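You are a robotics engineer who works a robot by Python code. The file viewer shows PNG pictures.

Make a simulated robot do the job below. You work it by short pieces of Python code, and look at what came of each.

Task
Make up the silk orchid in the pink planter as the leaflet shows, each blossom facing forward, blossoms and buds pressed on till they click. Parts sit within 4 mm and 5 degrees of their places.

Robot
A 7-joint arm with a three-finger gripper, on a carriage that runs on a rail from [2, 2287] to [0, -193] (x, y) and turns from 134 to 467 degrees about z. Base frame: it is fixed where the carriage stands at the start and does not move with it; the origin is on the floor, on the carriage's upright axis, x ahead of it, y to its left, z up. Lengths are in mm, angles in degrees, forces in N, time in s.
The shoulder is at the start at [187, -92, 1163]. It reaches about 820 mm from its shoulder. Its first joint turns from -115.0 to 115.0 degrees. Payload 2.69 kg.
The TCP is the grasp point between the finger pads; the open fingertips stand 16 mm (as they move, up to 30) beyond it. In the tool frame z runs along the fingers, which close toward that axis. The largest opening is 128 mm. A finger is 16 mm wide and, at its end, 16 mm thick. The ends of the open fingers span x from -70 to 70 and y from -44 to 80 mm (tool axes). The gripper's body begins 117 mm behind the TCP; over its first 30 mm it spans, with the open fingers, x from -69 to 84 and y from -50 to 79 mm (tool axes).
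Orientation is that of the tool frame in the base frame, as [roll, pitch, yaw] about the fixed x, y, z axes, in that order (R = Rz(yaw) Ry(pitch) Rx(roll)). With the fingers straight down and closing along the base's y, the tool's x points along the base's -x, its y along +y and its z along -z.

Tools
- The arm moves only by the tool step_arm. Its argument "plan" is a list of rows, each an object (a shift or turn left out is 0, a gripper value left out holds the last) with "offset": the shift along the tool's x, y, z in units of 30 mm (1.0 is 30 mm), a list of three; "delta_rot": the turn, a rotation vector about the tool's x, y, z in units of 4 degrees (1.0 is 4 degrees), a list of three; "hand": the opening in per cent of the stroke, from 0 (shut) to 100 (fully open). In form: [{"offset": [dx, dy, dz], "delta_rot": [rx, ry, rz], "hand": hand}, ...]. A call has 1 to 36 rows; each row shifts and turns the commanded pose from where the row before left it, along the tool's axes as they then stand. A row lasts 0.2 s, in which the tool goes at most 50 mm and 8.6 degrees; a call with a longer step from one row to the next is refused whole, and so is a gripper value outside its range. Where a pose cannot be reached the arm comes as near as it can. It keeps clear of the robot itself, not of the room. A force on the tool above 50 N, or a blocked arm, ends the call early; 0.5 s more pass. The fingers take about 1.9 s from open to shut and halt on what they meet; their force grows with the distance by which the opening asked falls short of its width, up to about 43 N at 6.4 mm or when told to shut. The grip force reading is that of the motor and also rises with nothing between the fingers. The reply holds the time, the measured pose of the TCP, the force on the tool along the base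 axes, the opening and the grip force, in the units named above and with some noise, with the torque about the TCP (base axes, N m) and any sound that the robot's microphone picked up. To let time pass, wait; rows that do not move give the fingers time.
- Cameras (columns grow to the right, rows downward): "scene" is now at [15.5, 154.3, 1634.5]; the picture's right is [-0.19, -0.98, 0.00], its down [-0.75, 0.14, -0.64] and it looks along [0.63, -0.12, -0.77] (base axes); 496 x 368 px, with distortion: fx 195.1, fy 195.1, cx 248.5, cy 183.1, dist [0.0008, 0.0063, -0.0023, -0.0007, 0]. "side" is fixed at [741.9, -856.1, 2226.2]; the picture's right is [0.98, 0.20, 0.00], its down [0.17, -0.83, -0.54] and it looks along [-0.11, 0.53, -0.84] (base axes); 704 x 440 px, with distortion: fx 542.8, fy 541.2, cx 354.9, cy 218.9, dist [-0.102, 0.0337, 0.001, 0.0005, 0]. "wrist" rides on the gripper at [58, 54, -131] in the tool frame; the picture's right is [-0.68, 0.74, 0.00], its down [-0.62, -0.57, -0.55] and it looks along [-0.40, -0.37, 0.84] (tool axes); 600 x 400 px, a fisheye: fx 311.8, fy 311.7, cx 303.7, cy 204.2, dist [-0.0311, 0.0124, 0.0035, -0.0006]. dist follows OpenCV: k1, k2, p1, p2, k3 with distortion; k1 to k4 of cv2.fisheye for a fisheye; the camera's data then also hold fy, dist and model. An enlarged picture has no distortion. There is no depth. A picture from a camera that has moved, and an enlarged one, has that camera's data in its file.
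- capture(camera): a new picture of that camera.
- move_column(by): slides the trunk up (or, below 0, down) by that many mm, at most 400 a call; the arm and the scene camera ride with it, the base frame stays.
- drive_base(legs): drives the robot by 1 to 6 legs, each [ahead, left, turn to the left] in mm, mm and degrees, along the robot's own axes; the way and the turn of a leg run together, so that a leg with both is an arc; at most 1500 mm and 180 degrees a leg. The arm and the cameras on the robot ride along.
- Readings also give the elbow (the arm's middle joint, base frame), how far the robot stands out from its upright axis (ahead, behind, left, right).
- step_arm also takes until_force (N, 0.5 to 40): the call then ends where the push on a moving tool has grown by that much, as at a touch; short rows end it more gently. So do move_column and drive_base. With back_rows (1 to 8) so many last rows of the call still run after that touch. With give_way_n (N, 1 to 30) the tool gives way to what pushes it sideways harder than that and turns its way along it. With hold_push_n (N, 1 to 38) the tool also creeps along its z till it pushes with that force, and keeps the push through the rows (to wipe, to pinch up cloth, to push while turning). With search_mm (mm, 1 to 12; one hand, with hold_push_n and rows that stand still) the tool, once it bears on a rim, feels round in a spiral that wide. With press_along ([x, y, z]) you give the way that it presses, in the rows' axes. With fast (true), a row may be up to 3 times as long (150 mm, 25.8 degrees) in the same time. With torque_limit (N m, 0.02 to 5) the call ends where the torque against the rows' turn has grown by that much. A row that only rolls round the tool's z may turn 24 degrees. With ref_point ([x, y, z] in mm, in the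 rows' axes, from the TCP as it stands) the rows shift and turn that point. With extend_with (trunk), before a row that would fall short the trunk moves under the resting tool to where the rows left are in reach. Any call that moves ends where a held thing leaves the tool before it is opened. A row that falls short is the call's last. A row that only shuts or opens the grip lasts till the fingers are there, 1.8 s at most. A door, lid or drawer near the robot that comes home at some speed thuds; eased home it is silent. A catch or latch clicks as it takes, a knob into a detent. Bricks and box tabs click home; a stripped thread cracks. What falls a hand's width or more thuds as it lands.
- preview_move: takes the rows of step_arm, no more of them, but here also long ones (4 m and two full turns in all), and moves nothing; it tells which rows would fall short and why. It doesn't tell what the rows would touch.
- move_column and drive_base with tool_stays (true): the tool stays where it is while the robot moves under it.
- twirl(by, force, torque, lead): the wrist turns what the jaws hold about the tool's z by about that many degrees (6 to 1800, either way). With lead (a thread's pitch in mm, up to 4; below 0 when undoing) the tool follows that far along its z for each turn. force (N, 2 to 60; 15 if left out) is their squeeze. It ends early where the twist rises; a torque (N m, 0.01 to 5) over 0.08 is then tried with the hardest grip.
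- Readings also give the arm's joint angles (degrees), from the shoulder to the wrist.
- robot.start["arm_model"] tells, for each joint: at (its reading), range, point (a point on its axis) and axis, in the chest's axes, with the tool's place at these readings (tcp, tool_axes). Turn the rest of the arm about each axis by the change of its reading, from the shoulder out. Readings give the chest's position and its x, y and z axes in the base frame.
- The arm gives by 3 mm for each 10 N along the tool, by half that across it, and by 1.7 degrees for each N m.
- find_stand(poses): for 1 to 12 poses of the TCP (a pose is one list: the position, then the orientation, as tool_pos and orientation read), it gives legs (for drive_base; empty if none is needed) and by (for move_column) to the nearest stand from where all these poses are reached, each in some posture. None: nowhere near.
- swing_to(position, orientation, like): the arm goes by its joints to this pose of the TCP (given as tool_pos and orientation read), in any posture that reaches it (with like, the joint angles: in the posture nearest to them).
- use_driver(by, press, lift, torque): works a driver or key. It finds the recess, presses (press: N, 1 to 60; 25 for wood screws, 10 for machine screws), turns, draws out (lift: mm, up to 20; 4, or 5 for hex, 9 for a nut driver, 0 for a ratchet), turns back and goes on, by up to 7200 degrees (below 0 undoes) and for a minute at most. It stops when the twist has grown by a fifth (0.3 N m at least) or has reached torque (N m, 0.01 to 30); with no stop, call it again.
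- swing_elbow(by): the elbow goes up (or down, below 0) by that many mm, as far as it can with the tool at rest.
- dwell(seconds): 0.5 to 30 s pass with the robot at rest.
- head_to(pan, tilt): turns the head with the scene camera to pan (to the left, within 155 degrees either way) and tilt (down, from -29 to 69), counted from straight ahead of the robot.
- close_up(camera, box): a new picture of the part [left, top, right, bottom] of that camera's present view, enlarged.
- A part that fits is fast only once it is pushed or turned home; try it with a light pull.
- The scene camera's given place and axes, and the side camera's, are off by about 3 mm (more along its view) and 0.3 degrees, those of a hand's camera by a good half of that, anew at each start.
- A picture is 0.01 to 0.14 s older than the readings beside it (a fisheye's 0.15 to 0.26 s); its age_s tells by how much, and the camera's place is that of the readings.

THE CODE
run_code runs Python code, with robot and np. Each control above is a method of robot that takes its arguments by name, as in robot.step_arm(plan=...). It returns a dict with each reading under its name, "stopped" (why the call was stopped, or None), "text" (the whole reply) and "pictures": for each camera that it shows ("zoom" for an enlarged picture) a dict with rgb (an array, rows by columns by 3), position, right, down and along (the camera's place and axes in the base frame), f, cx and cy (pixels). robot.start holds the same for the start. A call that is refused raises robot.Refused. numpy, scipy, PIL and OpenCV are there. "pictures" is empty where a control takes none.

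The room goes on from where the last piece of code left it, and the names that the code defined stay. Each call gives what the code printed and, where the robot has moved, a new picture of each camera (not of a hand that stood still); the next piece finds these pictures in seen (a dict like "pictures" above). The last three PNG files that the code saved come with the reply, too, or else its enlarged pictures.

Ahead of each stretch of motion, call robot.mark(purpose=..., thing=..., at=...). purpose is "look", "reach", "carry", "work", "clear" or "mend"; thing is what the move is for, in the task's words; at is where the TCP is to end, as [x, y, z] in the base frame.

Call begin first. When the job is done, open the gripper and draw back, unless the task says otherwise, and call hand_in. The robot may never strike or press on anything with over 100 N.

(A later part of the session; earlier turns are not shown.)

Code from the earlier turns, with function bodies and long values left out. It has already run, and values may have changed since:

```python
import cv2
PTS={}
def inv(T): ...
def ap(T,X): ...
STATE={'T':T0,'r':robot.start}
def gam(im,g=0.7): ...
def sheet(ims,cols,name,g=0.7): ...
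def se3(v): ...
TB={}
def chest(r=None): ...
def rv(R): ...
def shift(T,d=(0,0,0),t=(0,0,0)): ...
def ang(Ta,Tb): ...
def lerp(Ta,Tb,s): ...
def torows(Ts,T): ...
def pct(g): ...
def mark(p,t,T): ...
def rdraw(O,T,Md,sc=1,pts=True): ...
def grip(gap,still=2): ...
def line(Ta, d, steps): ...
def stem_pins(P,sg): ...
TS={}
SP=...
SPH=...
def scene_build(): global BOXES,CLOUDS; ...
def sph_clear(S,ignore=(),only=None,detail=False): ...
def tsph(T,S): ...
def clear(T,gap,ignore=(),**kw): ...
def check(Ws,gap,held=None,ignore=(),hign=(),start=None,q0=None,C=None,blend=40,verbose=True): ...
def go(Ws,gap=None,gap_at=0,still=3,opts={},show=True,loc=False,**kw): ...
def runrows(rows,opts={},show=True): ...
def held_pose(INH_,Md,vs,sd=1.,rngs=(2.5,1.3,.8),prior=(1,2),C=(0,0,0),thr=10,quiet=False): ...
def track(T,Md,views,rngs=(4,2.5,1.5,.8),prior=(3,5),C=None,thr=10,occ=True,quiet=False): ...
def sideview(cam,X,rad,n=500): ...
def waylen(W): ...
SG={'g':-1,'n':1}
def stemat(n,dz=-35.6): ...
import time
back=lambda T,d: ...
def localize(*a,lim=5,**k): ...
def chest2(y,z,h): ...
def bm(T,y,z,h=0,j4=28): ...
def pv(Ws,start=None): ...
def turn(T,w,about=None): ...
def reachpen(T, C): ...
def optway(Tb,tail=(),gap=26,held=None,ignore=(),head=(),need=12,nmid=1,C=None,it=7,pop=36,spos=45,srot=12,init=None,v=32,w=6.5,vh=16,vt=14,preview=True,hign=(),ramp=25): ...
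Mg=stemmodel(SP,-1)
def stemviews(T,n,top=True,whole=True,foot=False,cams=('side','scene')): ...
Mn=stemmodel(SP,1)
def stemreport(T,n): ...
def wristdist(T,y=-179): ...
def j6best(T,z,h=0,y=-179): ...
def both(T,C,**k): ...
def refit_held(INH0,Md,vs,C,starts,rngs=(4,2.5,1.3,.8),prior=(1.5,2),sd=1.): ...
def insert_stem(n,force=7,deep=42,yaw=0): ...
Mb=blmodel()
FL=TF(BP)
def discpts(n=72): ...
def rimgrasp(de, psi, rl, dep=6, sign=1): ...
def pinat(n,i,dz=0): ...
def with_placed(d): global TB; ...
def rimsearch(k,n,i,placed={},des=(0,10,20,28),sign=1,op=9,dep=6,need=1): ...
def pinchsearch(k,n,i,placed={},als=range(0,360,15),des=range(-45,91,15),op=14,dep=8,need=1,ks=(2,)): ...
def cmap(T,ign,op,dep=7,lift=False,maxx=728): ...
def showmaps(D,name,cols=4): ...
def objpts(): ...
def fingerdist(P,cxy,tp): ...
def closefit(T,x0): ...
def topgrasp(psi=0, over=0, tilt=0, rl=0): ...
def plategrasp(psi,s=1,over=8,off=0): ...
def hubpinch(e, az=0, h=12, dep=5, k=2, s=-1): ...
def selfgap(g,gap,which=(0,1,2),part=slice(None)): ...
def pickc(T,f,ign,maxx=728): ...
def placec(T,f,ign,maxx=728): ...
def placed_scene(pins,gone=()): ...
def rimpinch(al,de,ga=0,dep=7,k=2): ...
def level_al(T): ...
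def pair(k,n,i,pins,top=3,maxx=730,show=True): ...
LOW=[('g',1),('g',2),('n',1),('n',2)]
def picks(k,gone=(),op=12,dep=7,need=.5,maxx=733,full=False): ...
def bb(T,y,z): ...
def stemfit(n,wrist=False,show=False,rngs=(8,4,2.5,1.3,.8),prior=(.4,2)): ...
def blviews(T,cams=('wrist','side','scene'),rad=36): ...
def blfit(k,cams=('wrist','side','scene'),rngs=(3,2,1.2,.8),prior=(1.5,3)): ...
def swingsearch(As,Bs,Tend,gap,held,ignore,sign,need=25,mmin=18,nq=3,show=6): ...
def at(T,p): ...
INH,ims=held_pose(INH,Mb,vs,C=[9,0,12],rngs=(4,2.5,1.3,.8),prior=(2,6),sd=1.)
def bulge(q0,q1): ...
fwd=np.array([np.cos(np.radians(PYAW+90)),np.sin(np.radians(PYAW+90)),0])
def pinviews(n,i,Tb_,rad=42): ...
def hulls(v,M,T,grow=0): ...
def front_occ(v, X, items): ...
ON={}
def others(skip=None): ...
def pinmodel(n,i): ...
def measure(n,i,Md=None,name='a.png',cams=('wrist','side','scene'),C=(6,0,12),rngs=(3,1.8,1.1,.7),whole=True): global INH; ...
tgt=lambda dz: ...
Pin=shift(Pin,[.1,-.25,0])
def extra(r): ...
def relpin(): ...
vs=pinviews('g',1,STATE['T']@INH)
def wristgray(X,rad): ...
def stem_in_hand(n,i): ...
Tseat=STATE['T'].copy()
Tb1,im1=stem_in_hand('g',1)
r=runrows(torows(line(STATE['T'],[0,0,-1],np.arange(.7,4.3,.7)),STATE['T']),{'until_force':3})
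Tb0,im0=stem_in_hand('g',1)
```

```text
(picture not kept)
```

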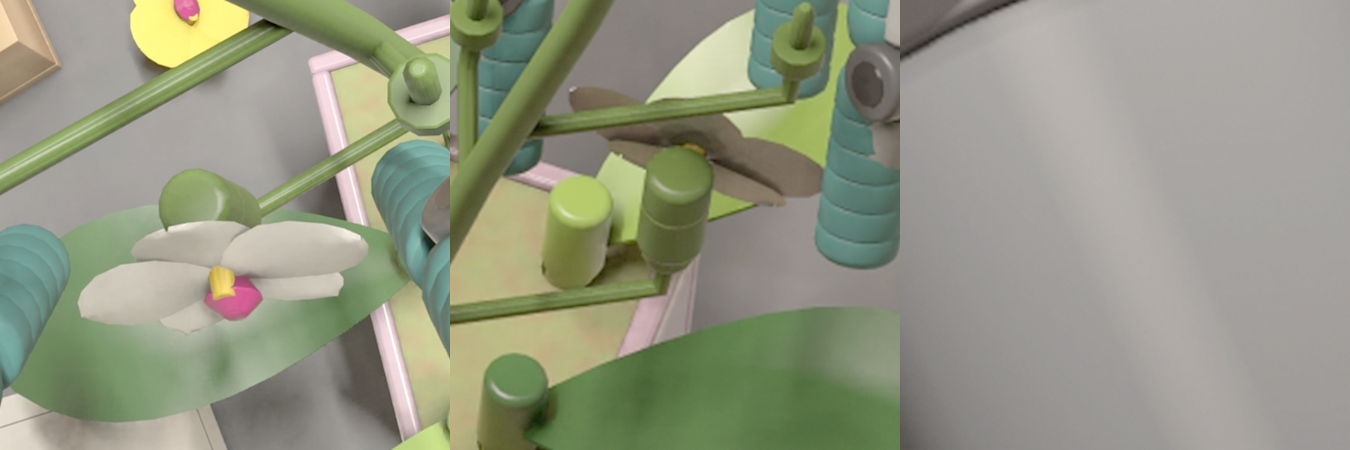

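```python
TS['g']=turn(stemat('g',-36.1),[-.35,1.18,-1.8],PTS['SL']-[0,0,18]);ON['g',1]=inv(TS['g'])@pinat('g',1)
_sb=scene_build
def scene_build():
    _sb()
    for (n,i),R in ON.items(): v=tsph(TS[n]@R,SPH['bl' if i<6 else 'bud']);CLOUDS[n+str(i)]=(v,v[:,:3].mean(0),37)
def picks(k,gone=(),op=8,dep=6.5,need=.3,maxx=733,full=False):
    scene_build()
    for j in gone: CLOUDS.pop(j,None)
    a0=level_al(TB[k]);out=[]
    it=[(al,de) for al in range(0,360,5) for de in range(-60,61,10)] if full else [(round(a0+s+da)%360,de if s==0 else -de) for s in(0,180) for da in range(-24,25,4) for de in range(-10,91,6)]
    for al,d in it:
        for ga in (-10,-5,0,5,10):
            g,gap=rimpinch(al,d,ga,dep);f=(('rim2',al,d,ga),g,gap,op,6);c=pickc(TB[k],f,(k,),maxx)
            if c[0]>need: out.append((f,c))
    return out
t0=time.time();PK={k:picks(k,full=k in('P4','W1'),gone=('Y1',) if k=='W1' else ()) for k in ('P1','P2','P3','P4','Y1','Y2','W1')};print({k:len(v) for k,v in PK.items()},time.time()-t0)
for k in ('P1','P2','P3','P4'):
    pair(k,'n',1,[],2,734);pair(k,'g',2,[('n',1),('n',2)],2,734);pair(k,'g',5,LOW+[('g',3)],2,734);pair(k,'n',3,LOW,2,734)
pair('W1','g',3,LOW,2,734);pair('Y1','n',2,[('n',1)]);_=pair('Y1','n',2,[('n',1),('g',2)])
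```

```text
{'P1': 72, 'P2': 91, 'P3': 137, 'P4': 34, 'Y1': 361, 'Y2': 75, 'W1': 33} 31.198465585708618
P1 n 1 with [] 5
      1.4 (353, 20, 0) 1.4 br 1.6 stem_n [ 728.  -45. 1041.] [ 597.  283. 1149.]
      0.9 (165, -50, -10) 0.9 br 6.5 stem_n [ 611.  -75. 1073.] [ 570.  188. 1225.]
P1 g 2 with ['n1', 'n2'] 37
      3.9 (177, -56, 0) 3.9 br 4.2 n2 [ 589.  -91. 1080.] [ 693.  145. 1290.]
      3.3 (177, -62, 0) 3.3 br 4.2 n2 [ 560. -103. 1079.] [ 689.  116. 1301.]
P1 g 5 with ['g1', 'g2', 'n1', 'n2', 'g3'] 9
      2.5 (181, -68, 0) 2.5 table 13.3 stem_g [ 524.  -99. 1071.] [ 734.   75. 1404.]
      2.0 (181, -74, 0) 2.0 table 10.8 stem_g [ 495. -111. 1064.] [ 728.   44. 1408.]
P1 n 3 with ['g1', 'g2', 'n1', 'n2'] 7
      1.5 (181, -56, 0) 3.3 table 1.5 n2 [ 582.  -75. 1078.] [ 538.  171. 1313.]
      1.5 (181, -62, 0) 2.9 table 1.5 n2 [ 553.  -87. 1076.] [ 532.  141. 1324.]
P2 n 1 with [] 7
      1.4 (210, -56, 0) 1.4 br 2.2 stem_n [ 721. -272. 1075.] [ 444.  195. 1208.]
      1.2 (206, -56, 0) 1.2 br 2.4 stem_n [ 721. -256. 1078.] [ 458.  191. 1216.]
P2 g 2 with ['n1', 'n2'] 88
      6.1 (14, 14, 0) 6.1 br 6.3 n2 [ 547. -230. 1023.] [ 680.  289. 1171.]
      5.4 (14, 8, 0) 5.4 br 6.4 n2 [ 523. -233. 1003.] [ 690.  303. 1144.]
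P2 g 5 with ['g1', 'g2', 'n1', 'n2', 'g3'] 18
      3.8 (10, 14, 5) 3.8 br 8.0 stem_g [ 553. -249. 1022.] [ 729.  277. 1261.]
      3.2 (14, 8, 5) 3.2 table 4.7 stem_g [ 528. -259. 1001.] [ 733.  293. 1232.]
P2 n 3 with ['g1', 'g2', 'n1', 'n2'] 42
      3.3 (22, 20, 0) 3.3 sr 4.9 stem_n [ 575. -243. 1040.] [ 520.  299. 1213.]
      3.1 (22, 14, 0) 3.1 table 3.9 stem_n [ 548. -243. 1022.] [ 534.  315. 1189.]
P3 n 1 with [] 21
      2.3 (330, 56, 10) 3.1 peg31 2.3 stem_n [ 689. -296. 1088.] [ 635.  117. 1238.]
      2.1 (330, 56, 0) 2.8 br 2.1 stem_n [ 722. -255. 1084.] [ 685.  118. 1221.]
P3 g 2 with ['n1', 'n2'] 4
      1.5 (334, 2, 0) 1.7 br 1.5 stem_g [ 504. -114.  991.] [ 719.  311. 1113.]
      1.0 (154, -50, -10) 1.0 peg31 8.9 g1 [ 624. -264. 1088.] [ 731.  163. 1269.]
P3 g 5 with ['g1', 'g2', 'n1', 'n2', 'g3'] 1
      0.3 (342, 2, 10) 0.3 peg31 2.9 stem_g [ 469. -159.  989.] [ 733.  295. 1223.]
P3 n 3 with ['g1', 'g2', 'n1', 'n2'] 7
      1.0 (322, 50, 10) 1.0 br 1.9 stem_n [ 688. -252. 1086.] [ 645.  148. 1291.]
      1.0 (322, 56, 10) 1.0 br 2.0 n2 [ 713. -270. 1083.] [ 650.  118. 1298.]
P4 n 1 with [] 7
      1.0 (30, -20, -10) 2.5 table 1.0 stem_n [ 452. -286. 1033.] [678. 317. 990.]
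      0.8 (35, -20, -10) 1.2 table 0.8 stem_n [ 459. -287. 1037.] [681. 314. 998.]
P4 g 2 with ['n1', 'n2'] 9
      2.3 (25, -10, 0) 2.3 teal 9.0 n2 [ 418. -354. 1038.] [ 722.  325. 1058.]
      1.8 (30, -10, 0) 1.8 table 10.6 n2 [ 421. -353. 1039.] [ 724.  324. 1059.]
P4 g 5 with ['g1', 'g2', 'n1', 'n2', 'g3'] 1
      0.3 (240, -20, 10) 0.3 table 11.8 stem_g [ 482. -469. 1058.] [ 724.  274. 1262.]
P4 n 3 with ['g1', 'g2', 'n1', 'n2'] 27
      2.4 (25, -20, -5) 2.4 teal 5.0 stem_n [ 422. -298. 1022.] [ 635.  335. 1045.]
      2.4 (25, -10, -5) 2.4 teal 4.7 stem_n [ 440. -341. 1046.] [ 613.  337. 1092.]
W1 g 3 with ['g1', 'g2', 'n1', 'n2'] 5
      2.8 (320, -40, 0) 2.8 table 7.8 stem_g [ 470.  -75. 1074.] [645. 308. 964.]
      2.5 (325, -40, 0) 3.1 br 2.5 B [ 460.  -86. 1076.] [658. 308. 954.]
Y1 n 2 with ['n1'] 212
      9.5 (0, 50, 0) 9.5 table 10.1 stem_n [ 495.  -90. 1082.] [ 600.  155. 1293.]
      7.8 (356, 50, 0) 7.8 table 10.8 stem_n [ 481.  -80. 1082.] [ 617.  152. 1293.]
      7.6 (4, 50, 0) 7.6 table 10.0 stem_n [ 508. -101. 1082.] [ 583.  158. 1292.]
Y1 n 2 with ['n1', 'g2'] 212
      4.8 (348, 50, 5) 4.8 table 5.0 g2 [ 476.  -75. 1079.] [ 624.  149. 1291.]
      4.7 (352, 38, 5) 6.0 table 4.7 g2 [ 456. -138. 1075.] [ 612.  208. 1263.]
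      4.6 (348, 44, 5) 4.6 table 5.3 g2 [ 460. -102. 1078.] [ 625.  178. 1278.]
at 268 s; pictures: none, as the robot has not moved
```

```python
pair('P3','n',1,[('g',2)],3,734);pair('P3','n',1,[('g',2),('n',2)],2,734);o=pair('P1','g',2,[],6,734)
def options(k,n,i,par,y=None,z=None,dep=7,op=9):
    C=chest();y=C[1,3] if y is None else y;z=z or C[2,3]
    for kk in (2,1,0):
        g,gap=rimpinch(*par,dep,kk);f=(0,g,gap,op,6);c1=pickc(TB[k],f,(k,),740);c2=placec(pinat(n,i),f,(),740);print('k',kk,round(c1[0],1),c1[1],round(c2[0],1),c2[1],'turn from here',round(ang(STATE['T'],TB[k]@g)),'carry',round(ang(TB[k]@g,pinat(n,i)@g)))
        print('    pick',bb(TB[k]@g,y,z));print('    place',bb(pinat(n,i,8)@g,y,z))
scene_build();options('P1','g',2,(173,-54,-5));options('P1','g',2,(177,-56,0));print(STATE['r']['joint angles'])
```

```text
P3 n 1 with ['g2'] 21
      2.3 (330, 56, 10) 3.1 peg31 2.3 stem_n [ 689. -296. 1088.] [ 635.  117. 1238.]
      2.1 (330, 56, 0) 2.8 br 2.1 stem_n [ 722. -255. 1084.] [ 685.  118. 1221.]
      2.0 (330, 56, 5) 3.2 peg31 2.0 stem_n [ 705. -276. 1087.] [ 660.  118. 1230.]
P3 n 1 with ['g2', 'n2'] 13
      1.7 (326, 50, 5) 1.8 br 1.7 stem_n [ 692. -243. 1086.] [ 672.  147. 1216.]
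      1.3 (330, 50, 0) 2.7 br 1.3 stem_n [ 697. -235. 1086.] [ 681.  148. 1213.]
P1 g 2 with [] 37
      3.9 (177, -56, 0) 3.9 br 8.6 stem_g [ 589.  -91. 1080.] [ 693.  145. 1290.]
      3.3 (177, -62, 0) 3.3 br 8.5 stem_g [ 560. -103. 1079.] [ 689.  116. 1301.]
      3.3 (181, -56, 0) 3.3 table 9.3 stem_g [ 582.  -75. 1078.] [ 676.  148. 1291.]
      2.9 (181, -62, 0) 2.9 table 9.1 stem_g [ 553.  -87. 1076.] [ 671.  119. 1302.]
      2.8 (177, -68, 0) 2.8 br 8.4 stem_g [ 531. -116. 1074.] [ 684.   85. 1308.]
      2.5 (181, -68, 0) 2.5 table 8.8 stem_g [ 524.  -99. 1071.] [ 666.   88. 1309.]
k 2 1.7 table 8.7 stem_g turn from here 55 carry 62
    pick [(61, [45, -40, 63, 85, -23, 32, -56]), None]
    place [(34, [-10, 3, 48, 58, -50, 99, -134]), (4, [25, -43, 62, 28, -154, -125, 125])]
k 1 1.7 table 8.7 stem_g turn from here 72 carry 62
    pick [(27, [-40, 71, 74, 59, -19, 47, 145]), None]
    place [(34, [-10, 3, 48, 58, -50, 99, 106]), (4, [25, -43, 62, 28, -154, -125, 5])]
k 0 1.7 table 8.7 stem_g turn from here 171 carry 62
    pick [(61, [45, -40, 63, 85, -23, 32, 64]), None]
    place [(34, [-10, 3, 48, 58, -50, 99, -14]), (4, [25, -43, 62, 28, -154, -125, -115])]
k 2 3.4 br 8.3 stem_g turn from here 59 carry 62
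    pick [(60, [-15, 43, 63, 84, -12, 30, -85]), None]
    place [(28, [-5, -3, 51, 52, -51, 106, -135]), (7, [15, -29, 56, 40, -157, -117, 121])]
k 1 3.4 br 8.3 stem_g turn from here 70 carry 62
    pick [(30, [-40, 72, 73, 57, -15, 49, 142]), None]
    place [(28, [-5, -3, 51, 52, -51, 106, 105]), (7, [15, -29, 56, 40, -157, -117, 1])]
k 0 3.4 br 8.3 stem_g turn from here 174 carry 62
    pick [(60, [-15, 43, 63, 84, -12, 30, 35]), None]
    place [(28, [-5, -3, 51, 52, -51, 106, -15]), (7, [15, -29, 56, 40, -157, -117, -119])]
[-0.6, -13.3, 57.6, 57.6, -55.9, 86.8, -106.3]
at 268 s; pictures: none, as the robot has not moved
```

```python
gb,gapb=rimpinch(176,-56,0,7,2);G=TB['P1']@gb;T0=STATE['T'];print(clear(G,68,('P1',),detail=True),clear(G,59,('P1',),detail=True))
T1=shift(back(T0,22),fwd*10);print([clear(lerp(T0,T1,s),66,detail=True) for s in(0,.3,.6,1)])
Pre=back(G,75)
ini=[at(lerp(T1,Pre,.2),[680,110,1130]),at(lerp(T1,Pre,.5),[620,20,1235]),at(lerp(T1,Pre,.8),[600,-110,1100])]
t0=time.time();W,args=optway(Pre,[back(G,42)],68,head=[T1],need=20,init=ini,it=6,pop=22,spos=22,srot=6);print(waylen(W),time.time()-t0)
check(W,68,blend=args['blend'])
```

```text
{'table': 5.5, 'br': 2.9, 'c': 8.6, 'U1': 13.3} {'table': 5.4, 'br': 3.7, 'c': 7.6}
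[{'stem_g': 4.3, 'g1': 1.9}, {'stem_g': 8.9, 'g1': 1.8}, {'stem_g': 14.7, 'g1': 5.3}, {'g1': 14.1}]
   way 1 len 800 pen 0 ('c', np.float64(13.5)) [[675.0, 115.0, 1128.0], [614.0, -8.0, 1202.0], [601.0, -169.0, 1056.0], [608.0, -110.0, 876.0]]
(728, 62) 26.440166234970093
  leg 0 {'hand': (2.8, 'g1', 0.22)}
  leg 1 {'hand': (17.8, 'stem_g', 1.03)}
  leg 2 {'hand': (20.8, 'stem_g', 2.47)}
  leg 3 {'hand': (38.4, 'stem_g', 3.02)}
  leg 4 {'hand': (11.0, 'c', 4.94)}
  leg 5 {'hand': (8.9, 'c', 5.62)}
  ik err 0.2 q [ 11.   8.  52.  98. -13.  28. -75.]
at 268 s; pictures: scene, wrist, side, z.png
```

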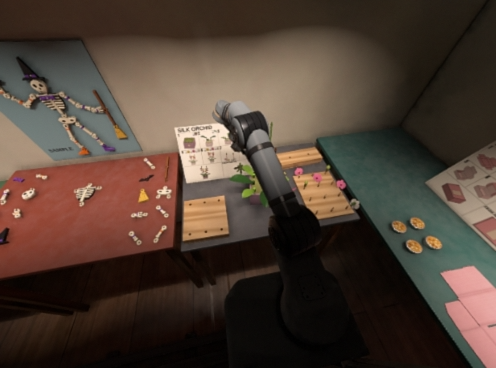

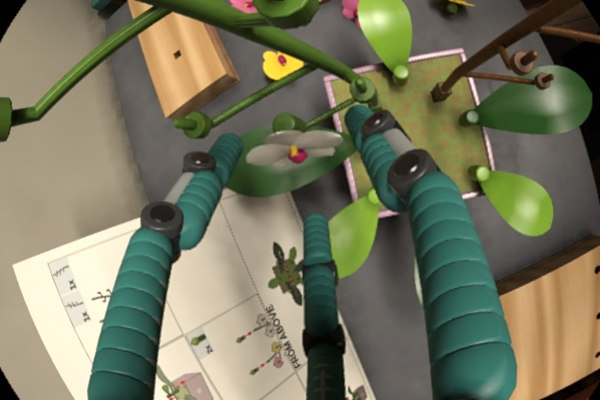

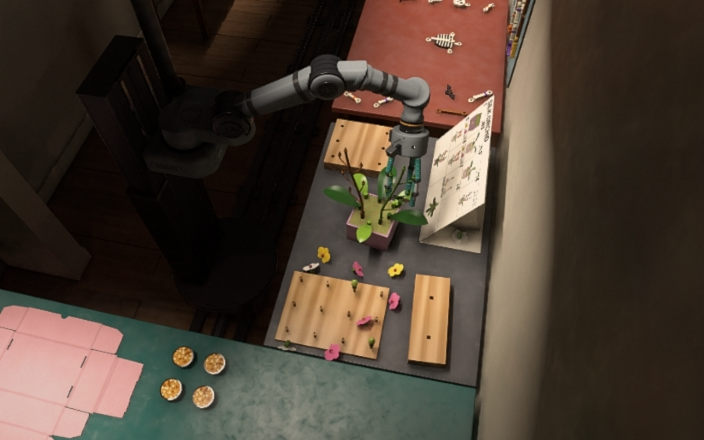

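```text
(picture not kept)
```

```python
W[-2]=shift(W[-2],[0,-14,0]);W[-1]=shift(W[-1],[0,-3,0])
mark('reach','pink blossom',G);go(W,gap=68,gap_at=1.5,loc=True,**args)
ims=blfit('P1');G=TB['P1']@gb;print(np.round(inv(STATE['T'])@G,2),clear(G,68,('P1',),detail=True))
def plantfit(n,cams=('side','scene'),rngs=(5,3,1.5,.8),prior=(.4,2)):
    M=Mg if n=='g' else Mn;vs=[v for v in [sideview(c,ap(TS[n],[5,SG[n]*25,190]),165,1000) for c in cams] if v is not None];T0_=TS[n]
    for v in vs: v['occ']=[h for (a,b),R in ON.items() for h in hulls(v,Mb if b<6 else MBUD,TS[a]@R)]
    T,Os=track(TS[n],M,vs,prior=prior,C=[0,0,18],quiet=True,rngs=rngs);stemreport(T,n);TS[n]=T;out=[cv2.resize(rdraw(O,T,M),(500,500)) for O in Os]
    for (a,i),R in ON.items():
        if a!=n: continue
        Md=Mb if i<6 else MBUD;Tb_=T@R;vv=blviews(Tb_,cams)
        for v in vv: v['occ']=front_occ(v,ap(Tb_,[6,0,12]),others((a,i)))
        Tb_,Os=track(Tb_,Md,vv,prior=(1,3),C=[0,0,5],quiet=True,rngs=(3,1.8,1.1,.7));Rel=inv(T@se3([*stem_pins(SP,SG[n])[i],0,0,0]))@Tb_;Rw=inv(stemat(n))@Tb_
        print('  ',n,i,'on pin',Rel[:3,3].round(1),'rot to stem',np.degrees(rv(Rel[:3,:3])).round(1),'to planter',np.degrees(rv(Rw[:3,:3])).round(1),[sum(len(c) for c in O['con']) for O in Os]);out+=[cv2.resize(rdraw(O,Tb_,Md),(500,500)) for O in Os]
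    scene_build();return out
sheet(ims+plantfit('g'),4,'a.png')
```

```text
t 274.3 pos [612.1, -117.2, 844.2] F [0.39, 0.05, -0.32] M [0.03, 0.01, -0.02] gap 68.5 gf 0.0 q [10, 10, 52, 97, -13, 28, -76] 
   seen: shift [ 0.46 -0.64  0.66] [-0.04 -0.12  0.04] sd [0.25 0.23 0.42] n 213 / 221 br:66 sr:147
   pose [ 611.33 -116.5   844.42] err [ 0.79 -1.12  0.98] [-0.09 -0.18  0.01]
P1 moved [ 0.27 -0.19  0.45] [0.1 0.4 0. ]
[[ 1.    0.    0.   -2.93]
 [-0.    1.    0.01  2.76]
 [-0.   -0.01  1.   42.29]
 [ 0.    0.    0.    1.  ]] {'table': 6.2, 'br': 3.1, 'c': 7.8, 'U1': 13.0}
g foot-hole [ -0.78  -0.61 -35.85] rot err [-0.2   1.17 -1.01]
   g 1 on pin [0.8 0.1 0.6] rot to stem [ 0.2 -0.7  1.7] to planter [ 1.4 -0.3  0.7] [91, 101]
at 274 s; pictures: scene, wrist, side, z.png, a.png
```

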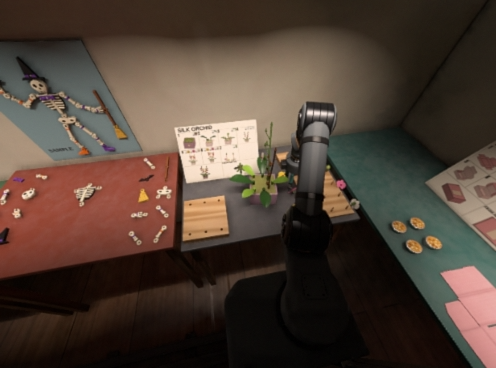

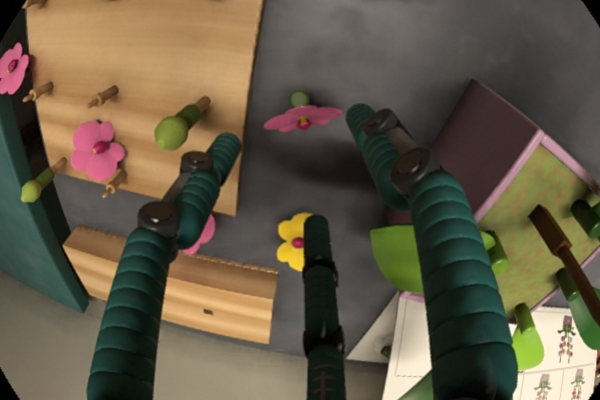

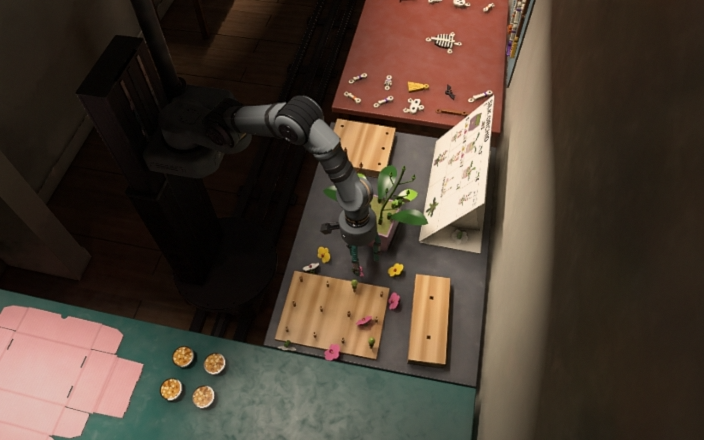

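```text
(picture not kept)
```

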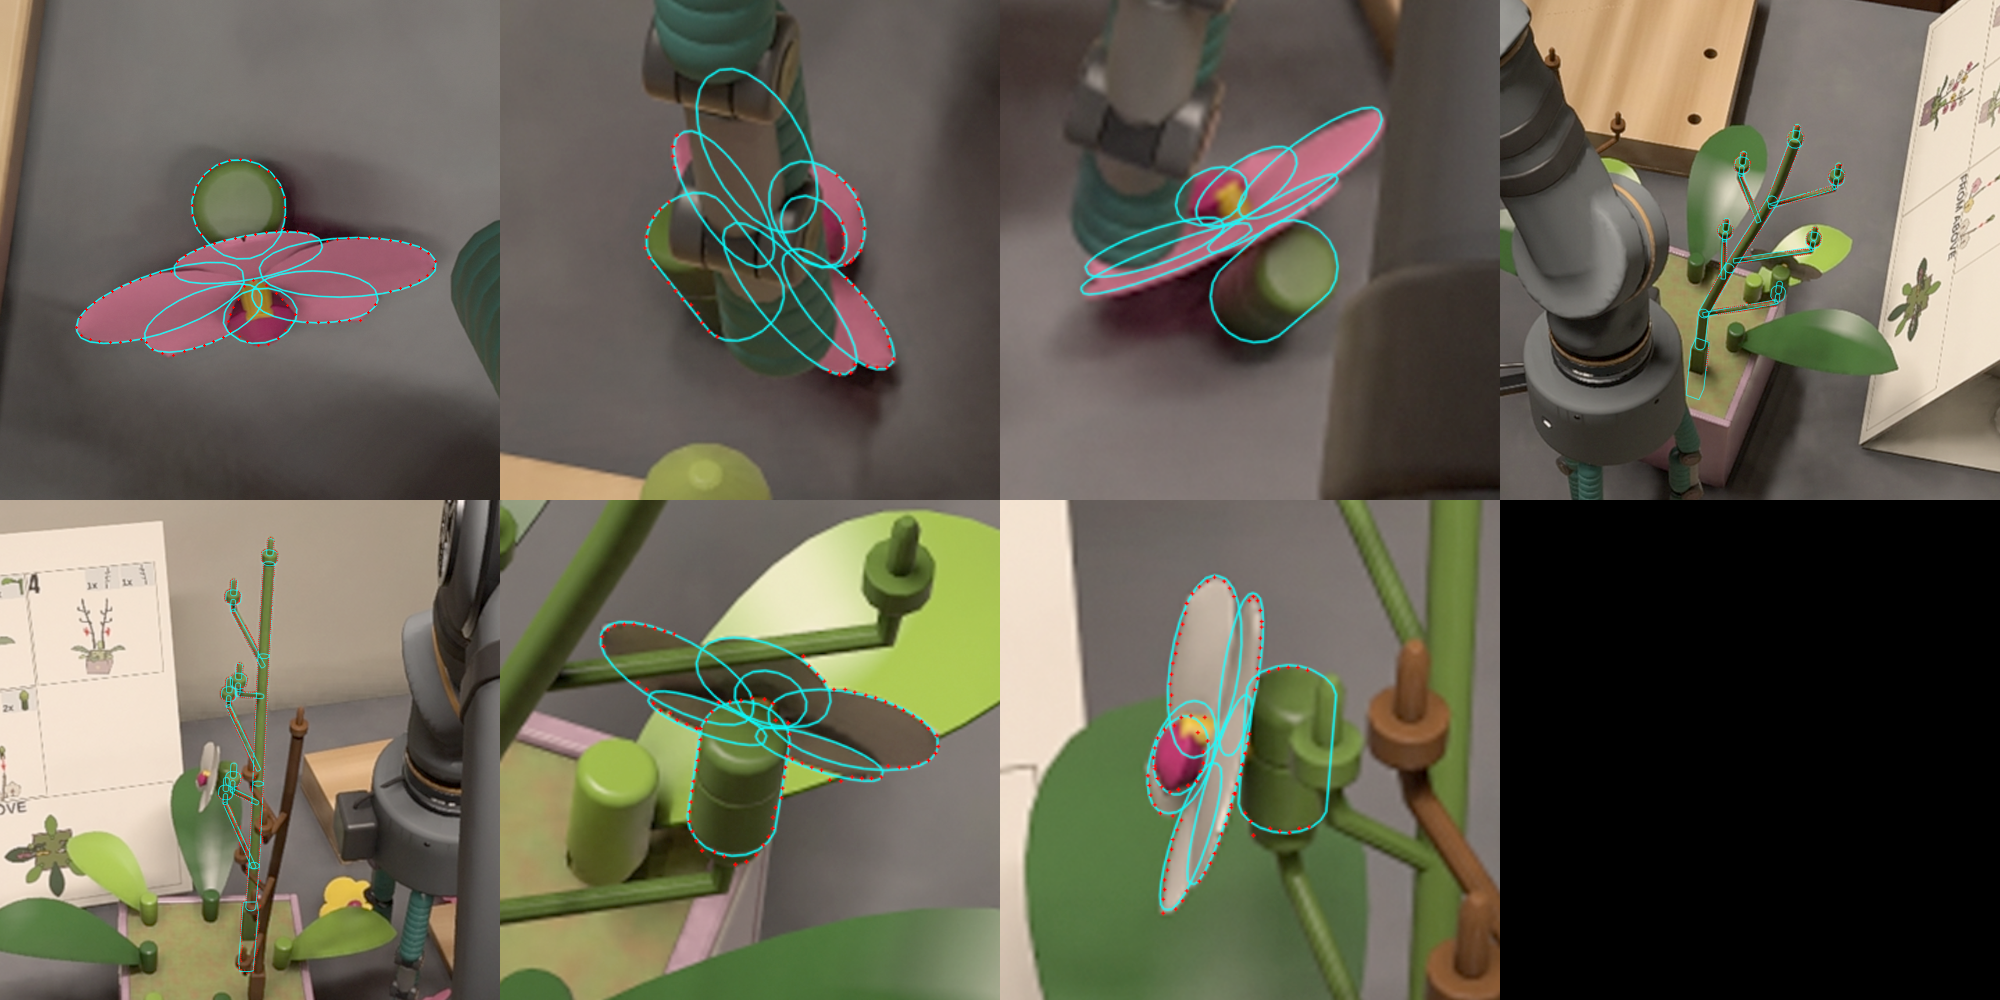

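```python
def pick_blossom(k,g,thing,Tplace,op=68,via=15):
    global INH
    G=TB[k]@g
    r=go([back(G,via),G],v=12,still=1,opts={'until_force':4},blend=8)
    if r['stopped']: raise RuntimeError('touched')
    mark('carry',thing,Tplace);grip(45,3)
    INH=inv(STATE['T'])@TB[k];I0=INH.copy();vs=blviews(STATE['T']@INH)
    INH,ims=held_pose(INH,Mb,vs,C=[9,0,12],rngs=(4,2.5,1.3,.8),prior=(2,6),sd=.7)
    sheet([cv2.resize(i,(500,500)) for i in ims],3,'a.png');print('   centre in hand',ap(INH,FL[:3,3]).round(1),'planned',ap(inv(g),FL[:3,3]).round(1))
pick_blossom('P1',gb,'pink blossom',pinat('g',2)@gb)
TBP=dict(TB);del TB['P1'];scene_build();held=tsph(INH,SPH['bl'])
Ph=pinat('g',2,17)@inv(INH);Pe=shift(Ph,fwd*7+[0,0,1]);Pf=shift(Ph,fwd*34+[0,0,16]);T0=STATE['T'];L1=shift(back(T0,50),[0,-10,0])
print(clear(pinat('g',2)@inv(INH),66,detail=True),clear(Ph,59,detail=True),sph_clear(tsph(Ph,held),detail=True))
ini=[at(lerp(L1,Pf,.2),[600,-150,1060]),at(lerp(L1,Pf,.5),[615,-10,1220]),at(lerp(L1,Pf,.85),[650,95,1150])]
W,args=optway(Pf,[Pe],59,held,head=[L1],need=20,init=ini,it=5,pop=20,spos=18,srot=5);print(waylen(W));check(W,59,held,blend=args['blend'])
```

```text
t 276.4 pos [616.7, -114.7, 802.5] F [0.1, -0.1, 0.0] M [-0.01, -0.01, -0.03] gap 68.5 gf 0.0 q [10, 9, 60, 93, -13, 25, -74] 
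   pose [ 615.11 -115.67  802.04] err [ 0.55  0.09 -0.02] [-0.08 -0.   -0.05]
t 278.1 pos [615.0, -116.3, 802.0] F [0.01, 0.01, 0.06] M [-0.01, -0.01, -0.02] gap 60.9 gf 42.6 q [10, 9, 60, 93, -13, 25, -74] 
   held: in hand [ 0.74 -0.39 -0.58  0.94 -0.1  -0.02] hand [-0.19  0.46 -0.3   0.01 -0.01  0.  ] sd [0.05 0.09 0.73 0.46 0.18 0.2  0.29 0.53 0.63] med 0.56 147
   centre in hand [15.6  8.8 22.2] planned [15.8  9.1 22.1]
{'stem_g': 7.9} {} {'stem_g': 6.4}
   way 1 len 717 pen 0 ('c', np.float64(14.7)) [[586.0, -153.0, 1032.0], [613.0, -27.0, 1159.0], [625.0, 84.0, 1152.0], [665.0, 90.0, 1059.0]]
(624, 72)
  leg 0 {'hand': (4.2, 'br', 0.0), 'held': (-1.2, 'table', 0.0)}
  leg 1 {'hand': (14.6, 'c', 1.06), 'held': (32.0, 'U1', 1.06)}
  leg 2 {}
  leg 3 {'hand': (27.5, 'stem_n', 3.41)}
  leg 4 {'hand': (23.3, 'stem_g', 4.5), 'held': (24.5, 'stem_g', 4.8)}
  leg 5 {'hand': (20.6, 'stem_g', 6.0), 'held': (6.7, 'stem_g', 6.0)}
  ik err 0.2 q [  -3.   -6.   51.   49.  -52.  110. -137.]
at 278 s; pictures: scene, wrist, side, a.png, z.png
```

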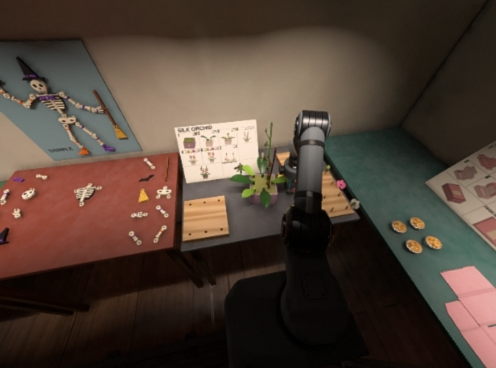

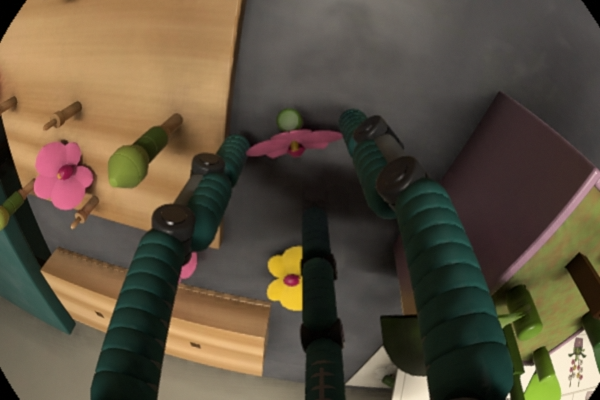

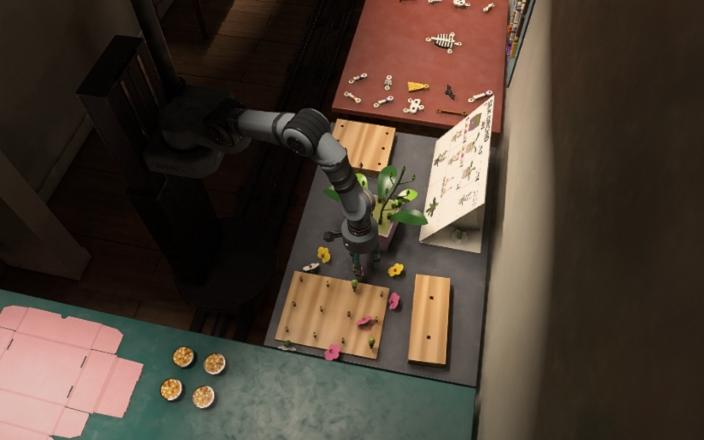

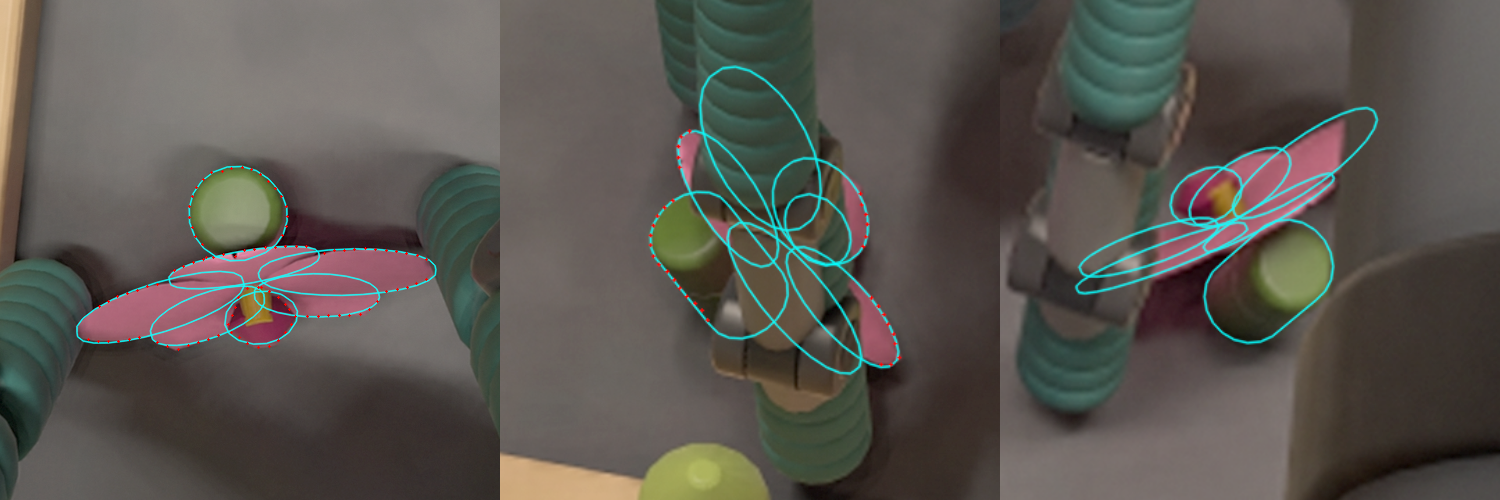

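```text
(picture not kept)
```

```python
go(W,loc=True,**args)
Pin=measure('g',2)
```

```text
t 283.7 pos [660.8, 63.6, 1043.9] F [-0.02, -0.28, 0.14] M [-0.01, 0.0, 0.0] gap 60.9 gf 42.7 q [-3, -7, 51, 48, -53, 110, -137] 
   seen: shift [-0.93  1.17 -0.87] [-0.25  0.13 -0.06] sd [0.46 0.5  0.26] n 228 / 230 br:16 lr:109 lr3:8 lr4:24 sr:71
   pose [ 659.43   64.45 1043.68] err [-1.02  1.24 -0.7 ] [-0.27  0.09 -0.09]
   stem at pin moved [ 0.34  0.86 -1.23]
   held: in hand [ 0.01 -0.02 -1.12  0.16 -0.1  -0.14] hand [ 0.    0.01  0.01  0.   -0.    0.  ] sd [0.05 0.08 0.26 0.45 0.16 0.2  0.05 0.05 0.05] med 0.8 198
   pin alone [-0.42  0.1   0.25] [7, 24, 0]
   hub - pin [ 6.94  1.17 17.36] rot [-0.  -0.  -0.2]
at 284 s; pictures: scene, wrist, side, z.png, a.png
```

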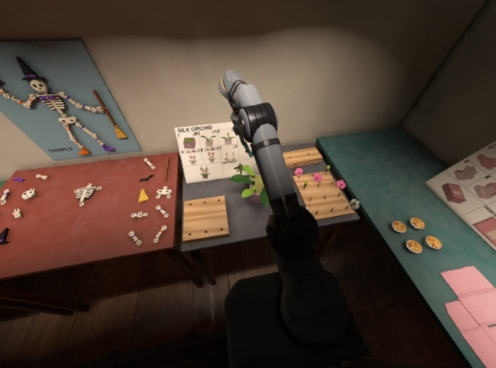

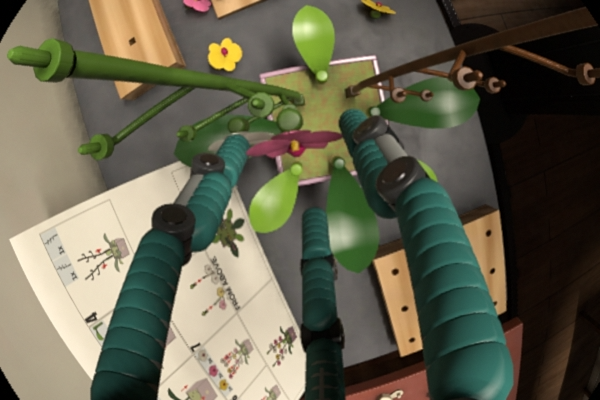

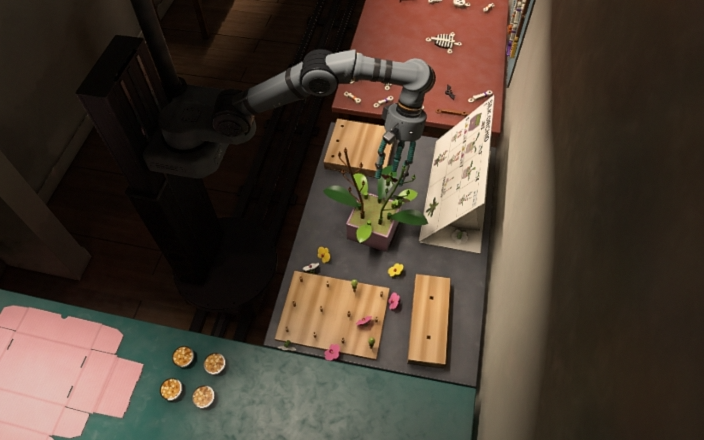

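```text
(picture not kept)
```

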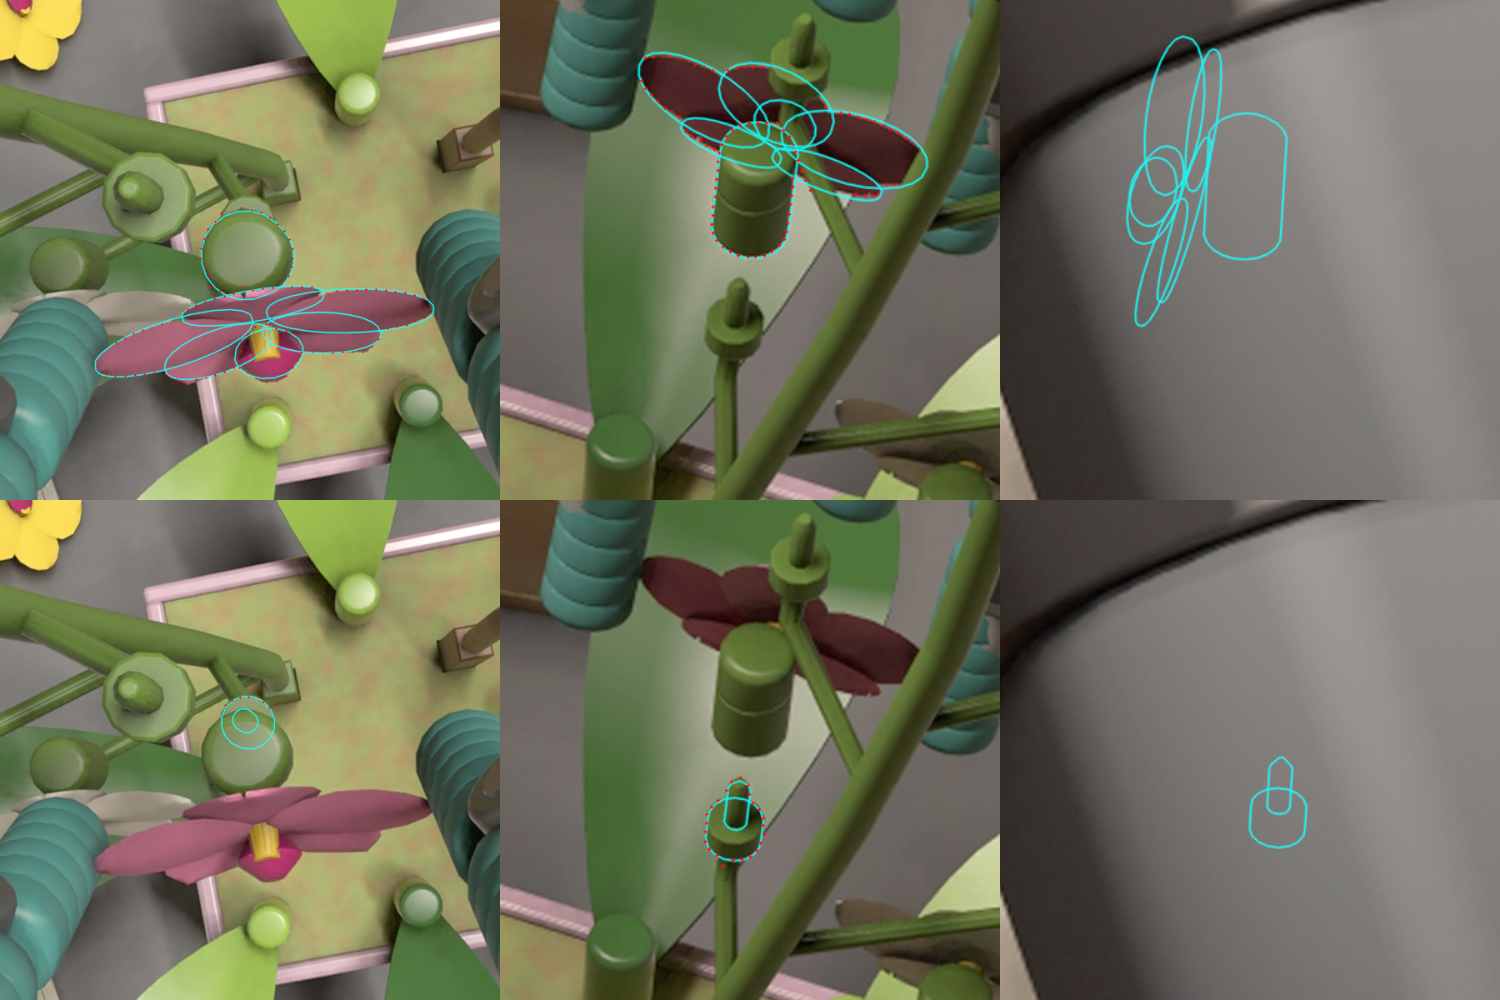

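```python
def stemyaw(n): return np.degrees(rv(TS[n][:3,:3]@stemat(n)[:3,:3].T))[2]
def over_pin(n,i,Md=None,dx=.2,h=14.2,**k):
    global Pin
    Pin=Pin@se3([dx,0,0,0,0,np.clip(stemyaw(n)/2,-1,1)]);P0=Pin.copy()
    go([tgt(h+1.5),tgt(h)],v=5,blend=2,opts={'until_force':3},show=False)
    P1=measure(n,i,Md,**k);Pin=P1@se3([dx,0,0,0,0,np.clip(stemyaw(n)/2,-1,1)]);print('   pin now - before',(Pin[:3,3]-P0[:3,3]).round(2))
over_pin('g',2)
```

```text
off the aim by [ 2.81 -2.64  0.39]
   stem at pin moved [ 0.15 -0.25  0.56]
   held: in hand [ 0.06  0.15  1.4  -0.54  0.22 -0.04] hand [-0.01  0.   -0.    0.    0.    0.  ] sd [0.05 0.1  0.3  0.53 0.18 0.23 0.05 0.05 0.05] med 1.1 168
   pin alone [-0.55  0.07  0.09] [0, 17, 0]
   hub - pin [-1.48 -3.48 15.56] rot [-0.7  0.2 -0.3]
   pin now - before [ 0.02 -0.28  0.4 ]
at 285 s; pictures: scene, wrist, side, z.png, a.png
```

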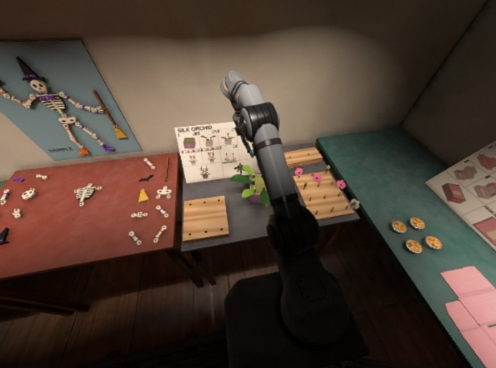

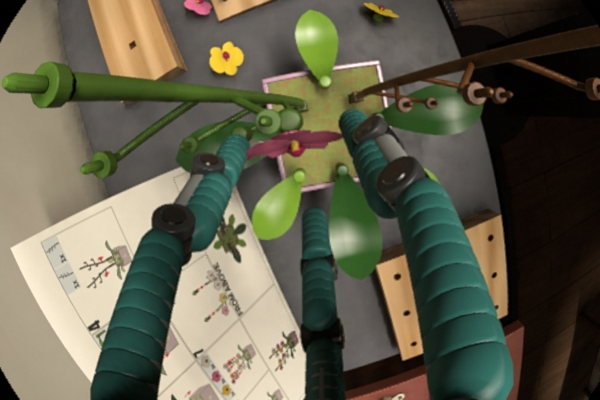

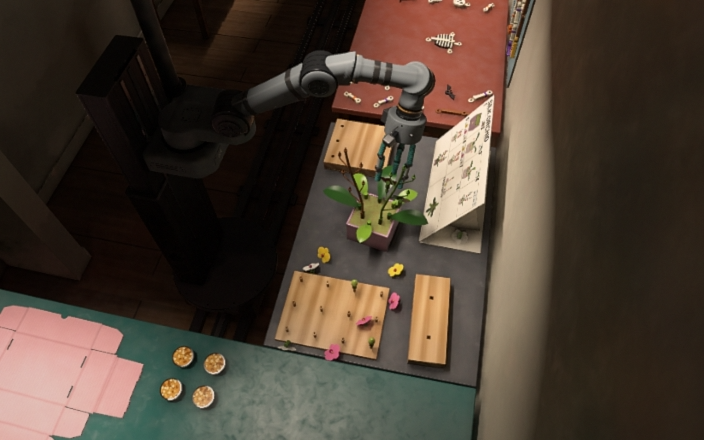

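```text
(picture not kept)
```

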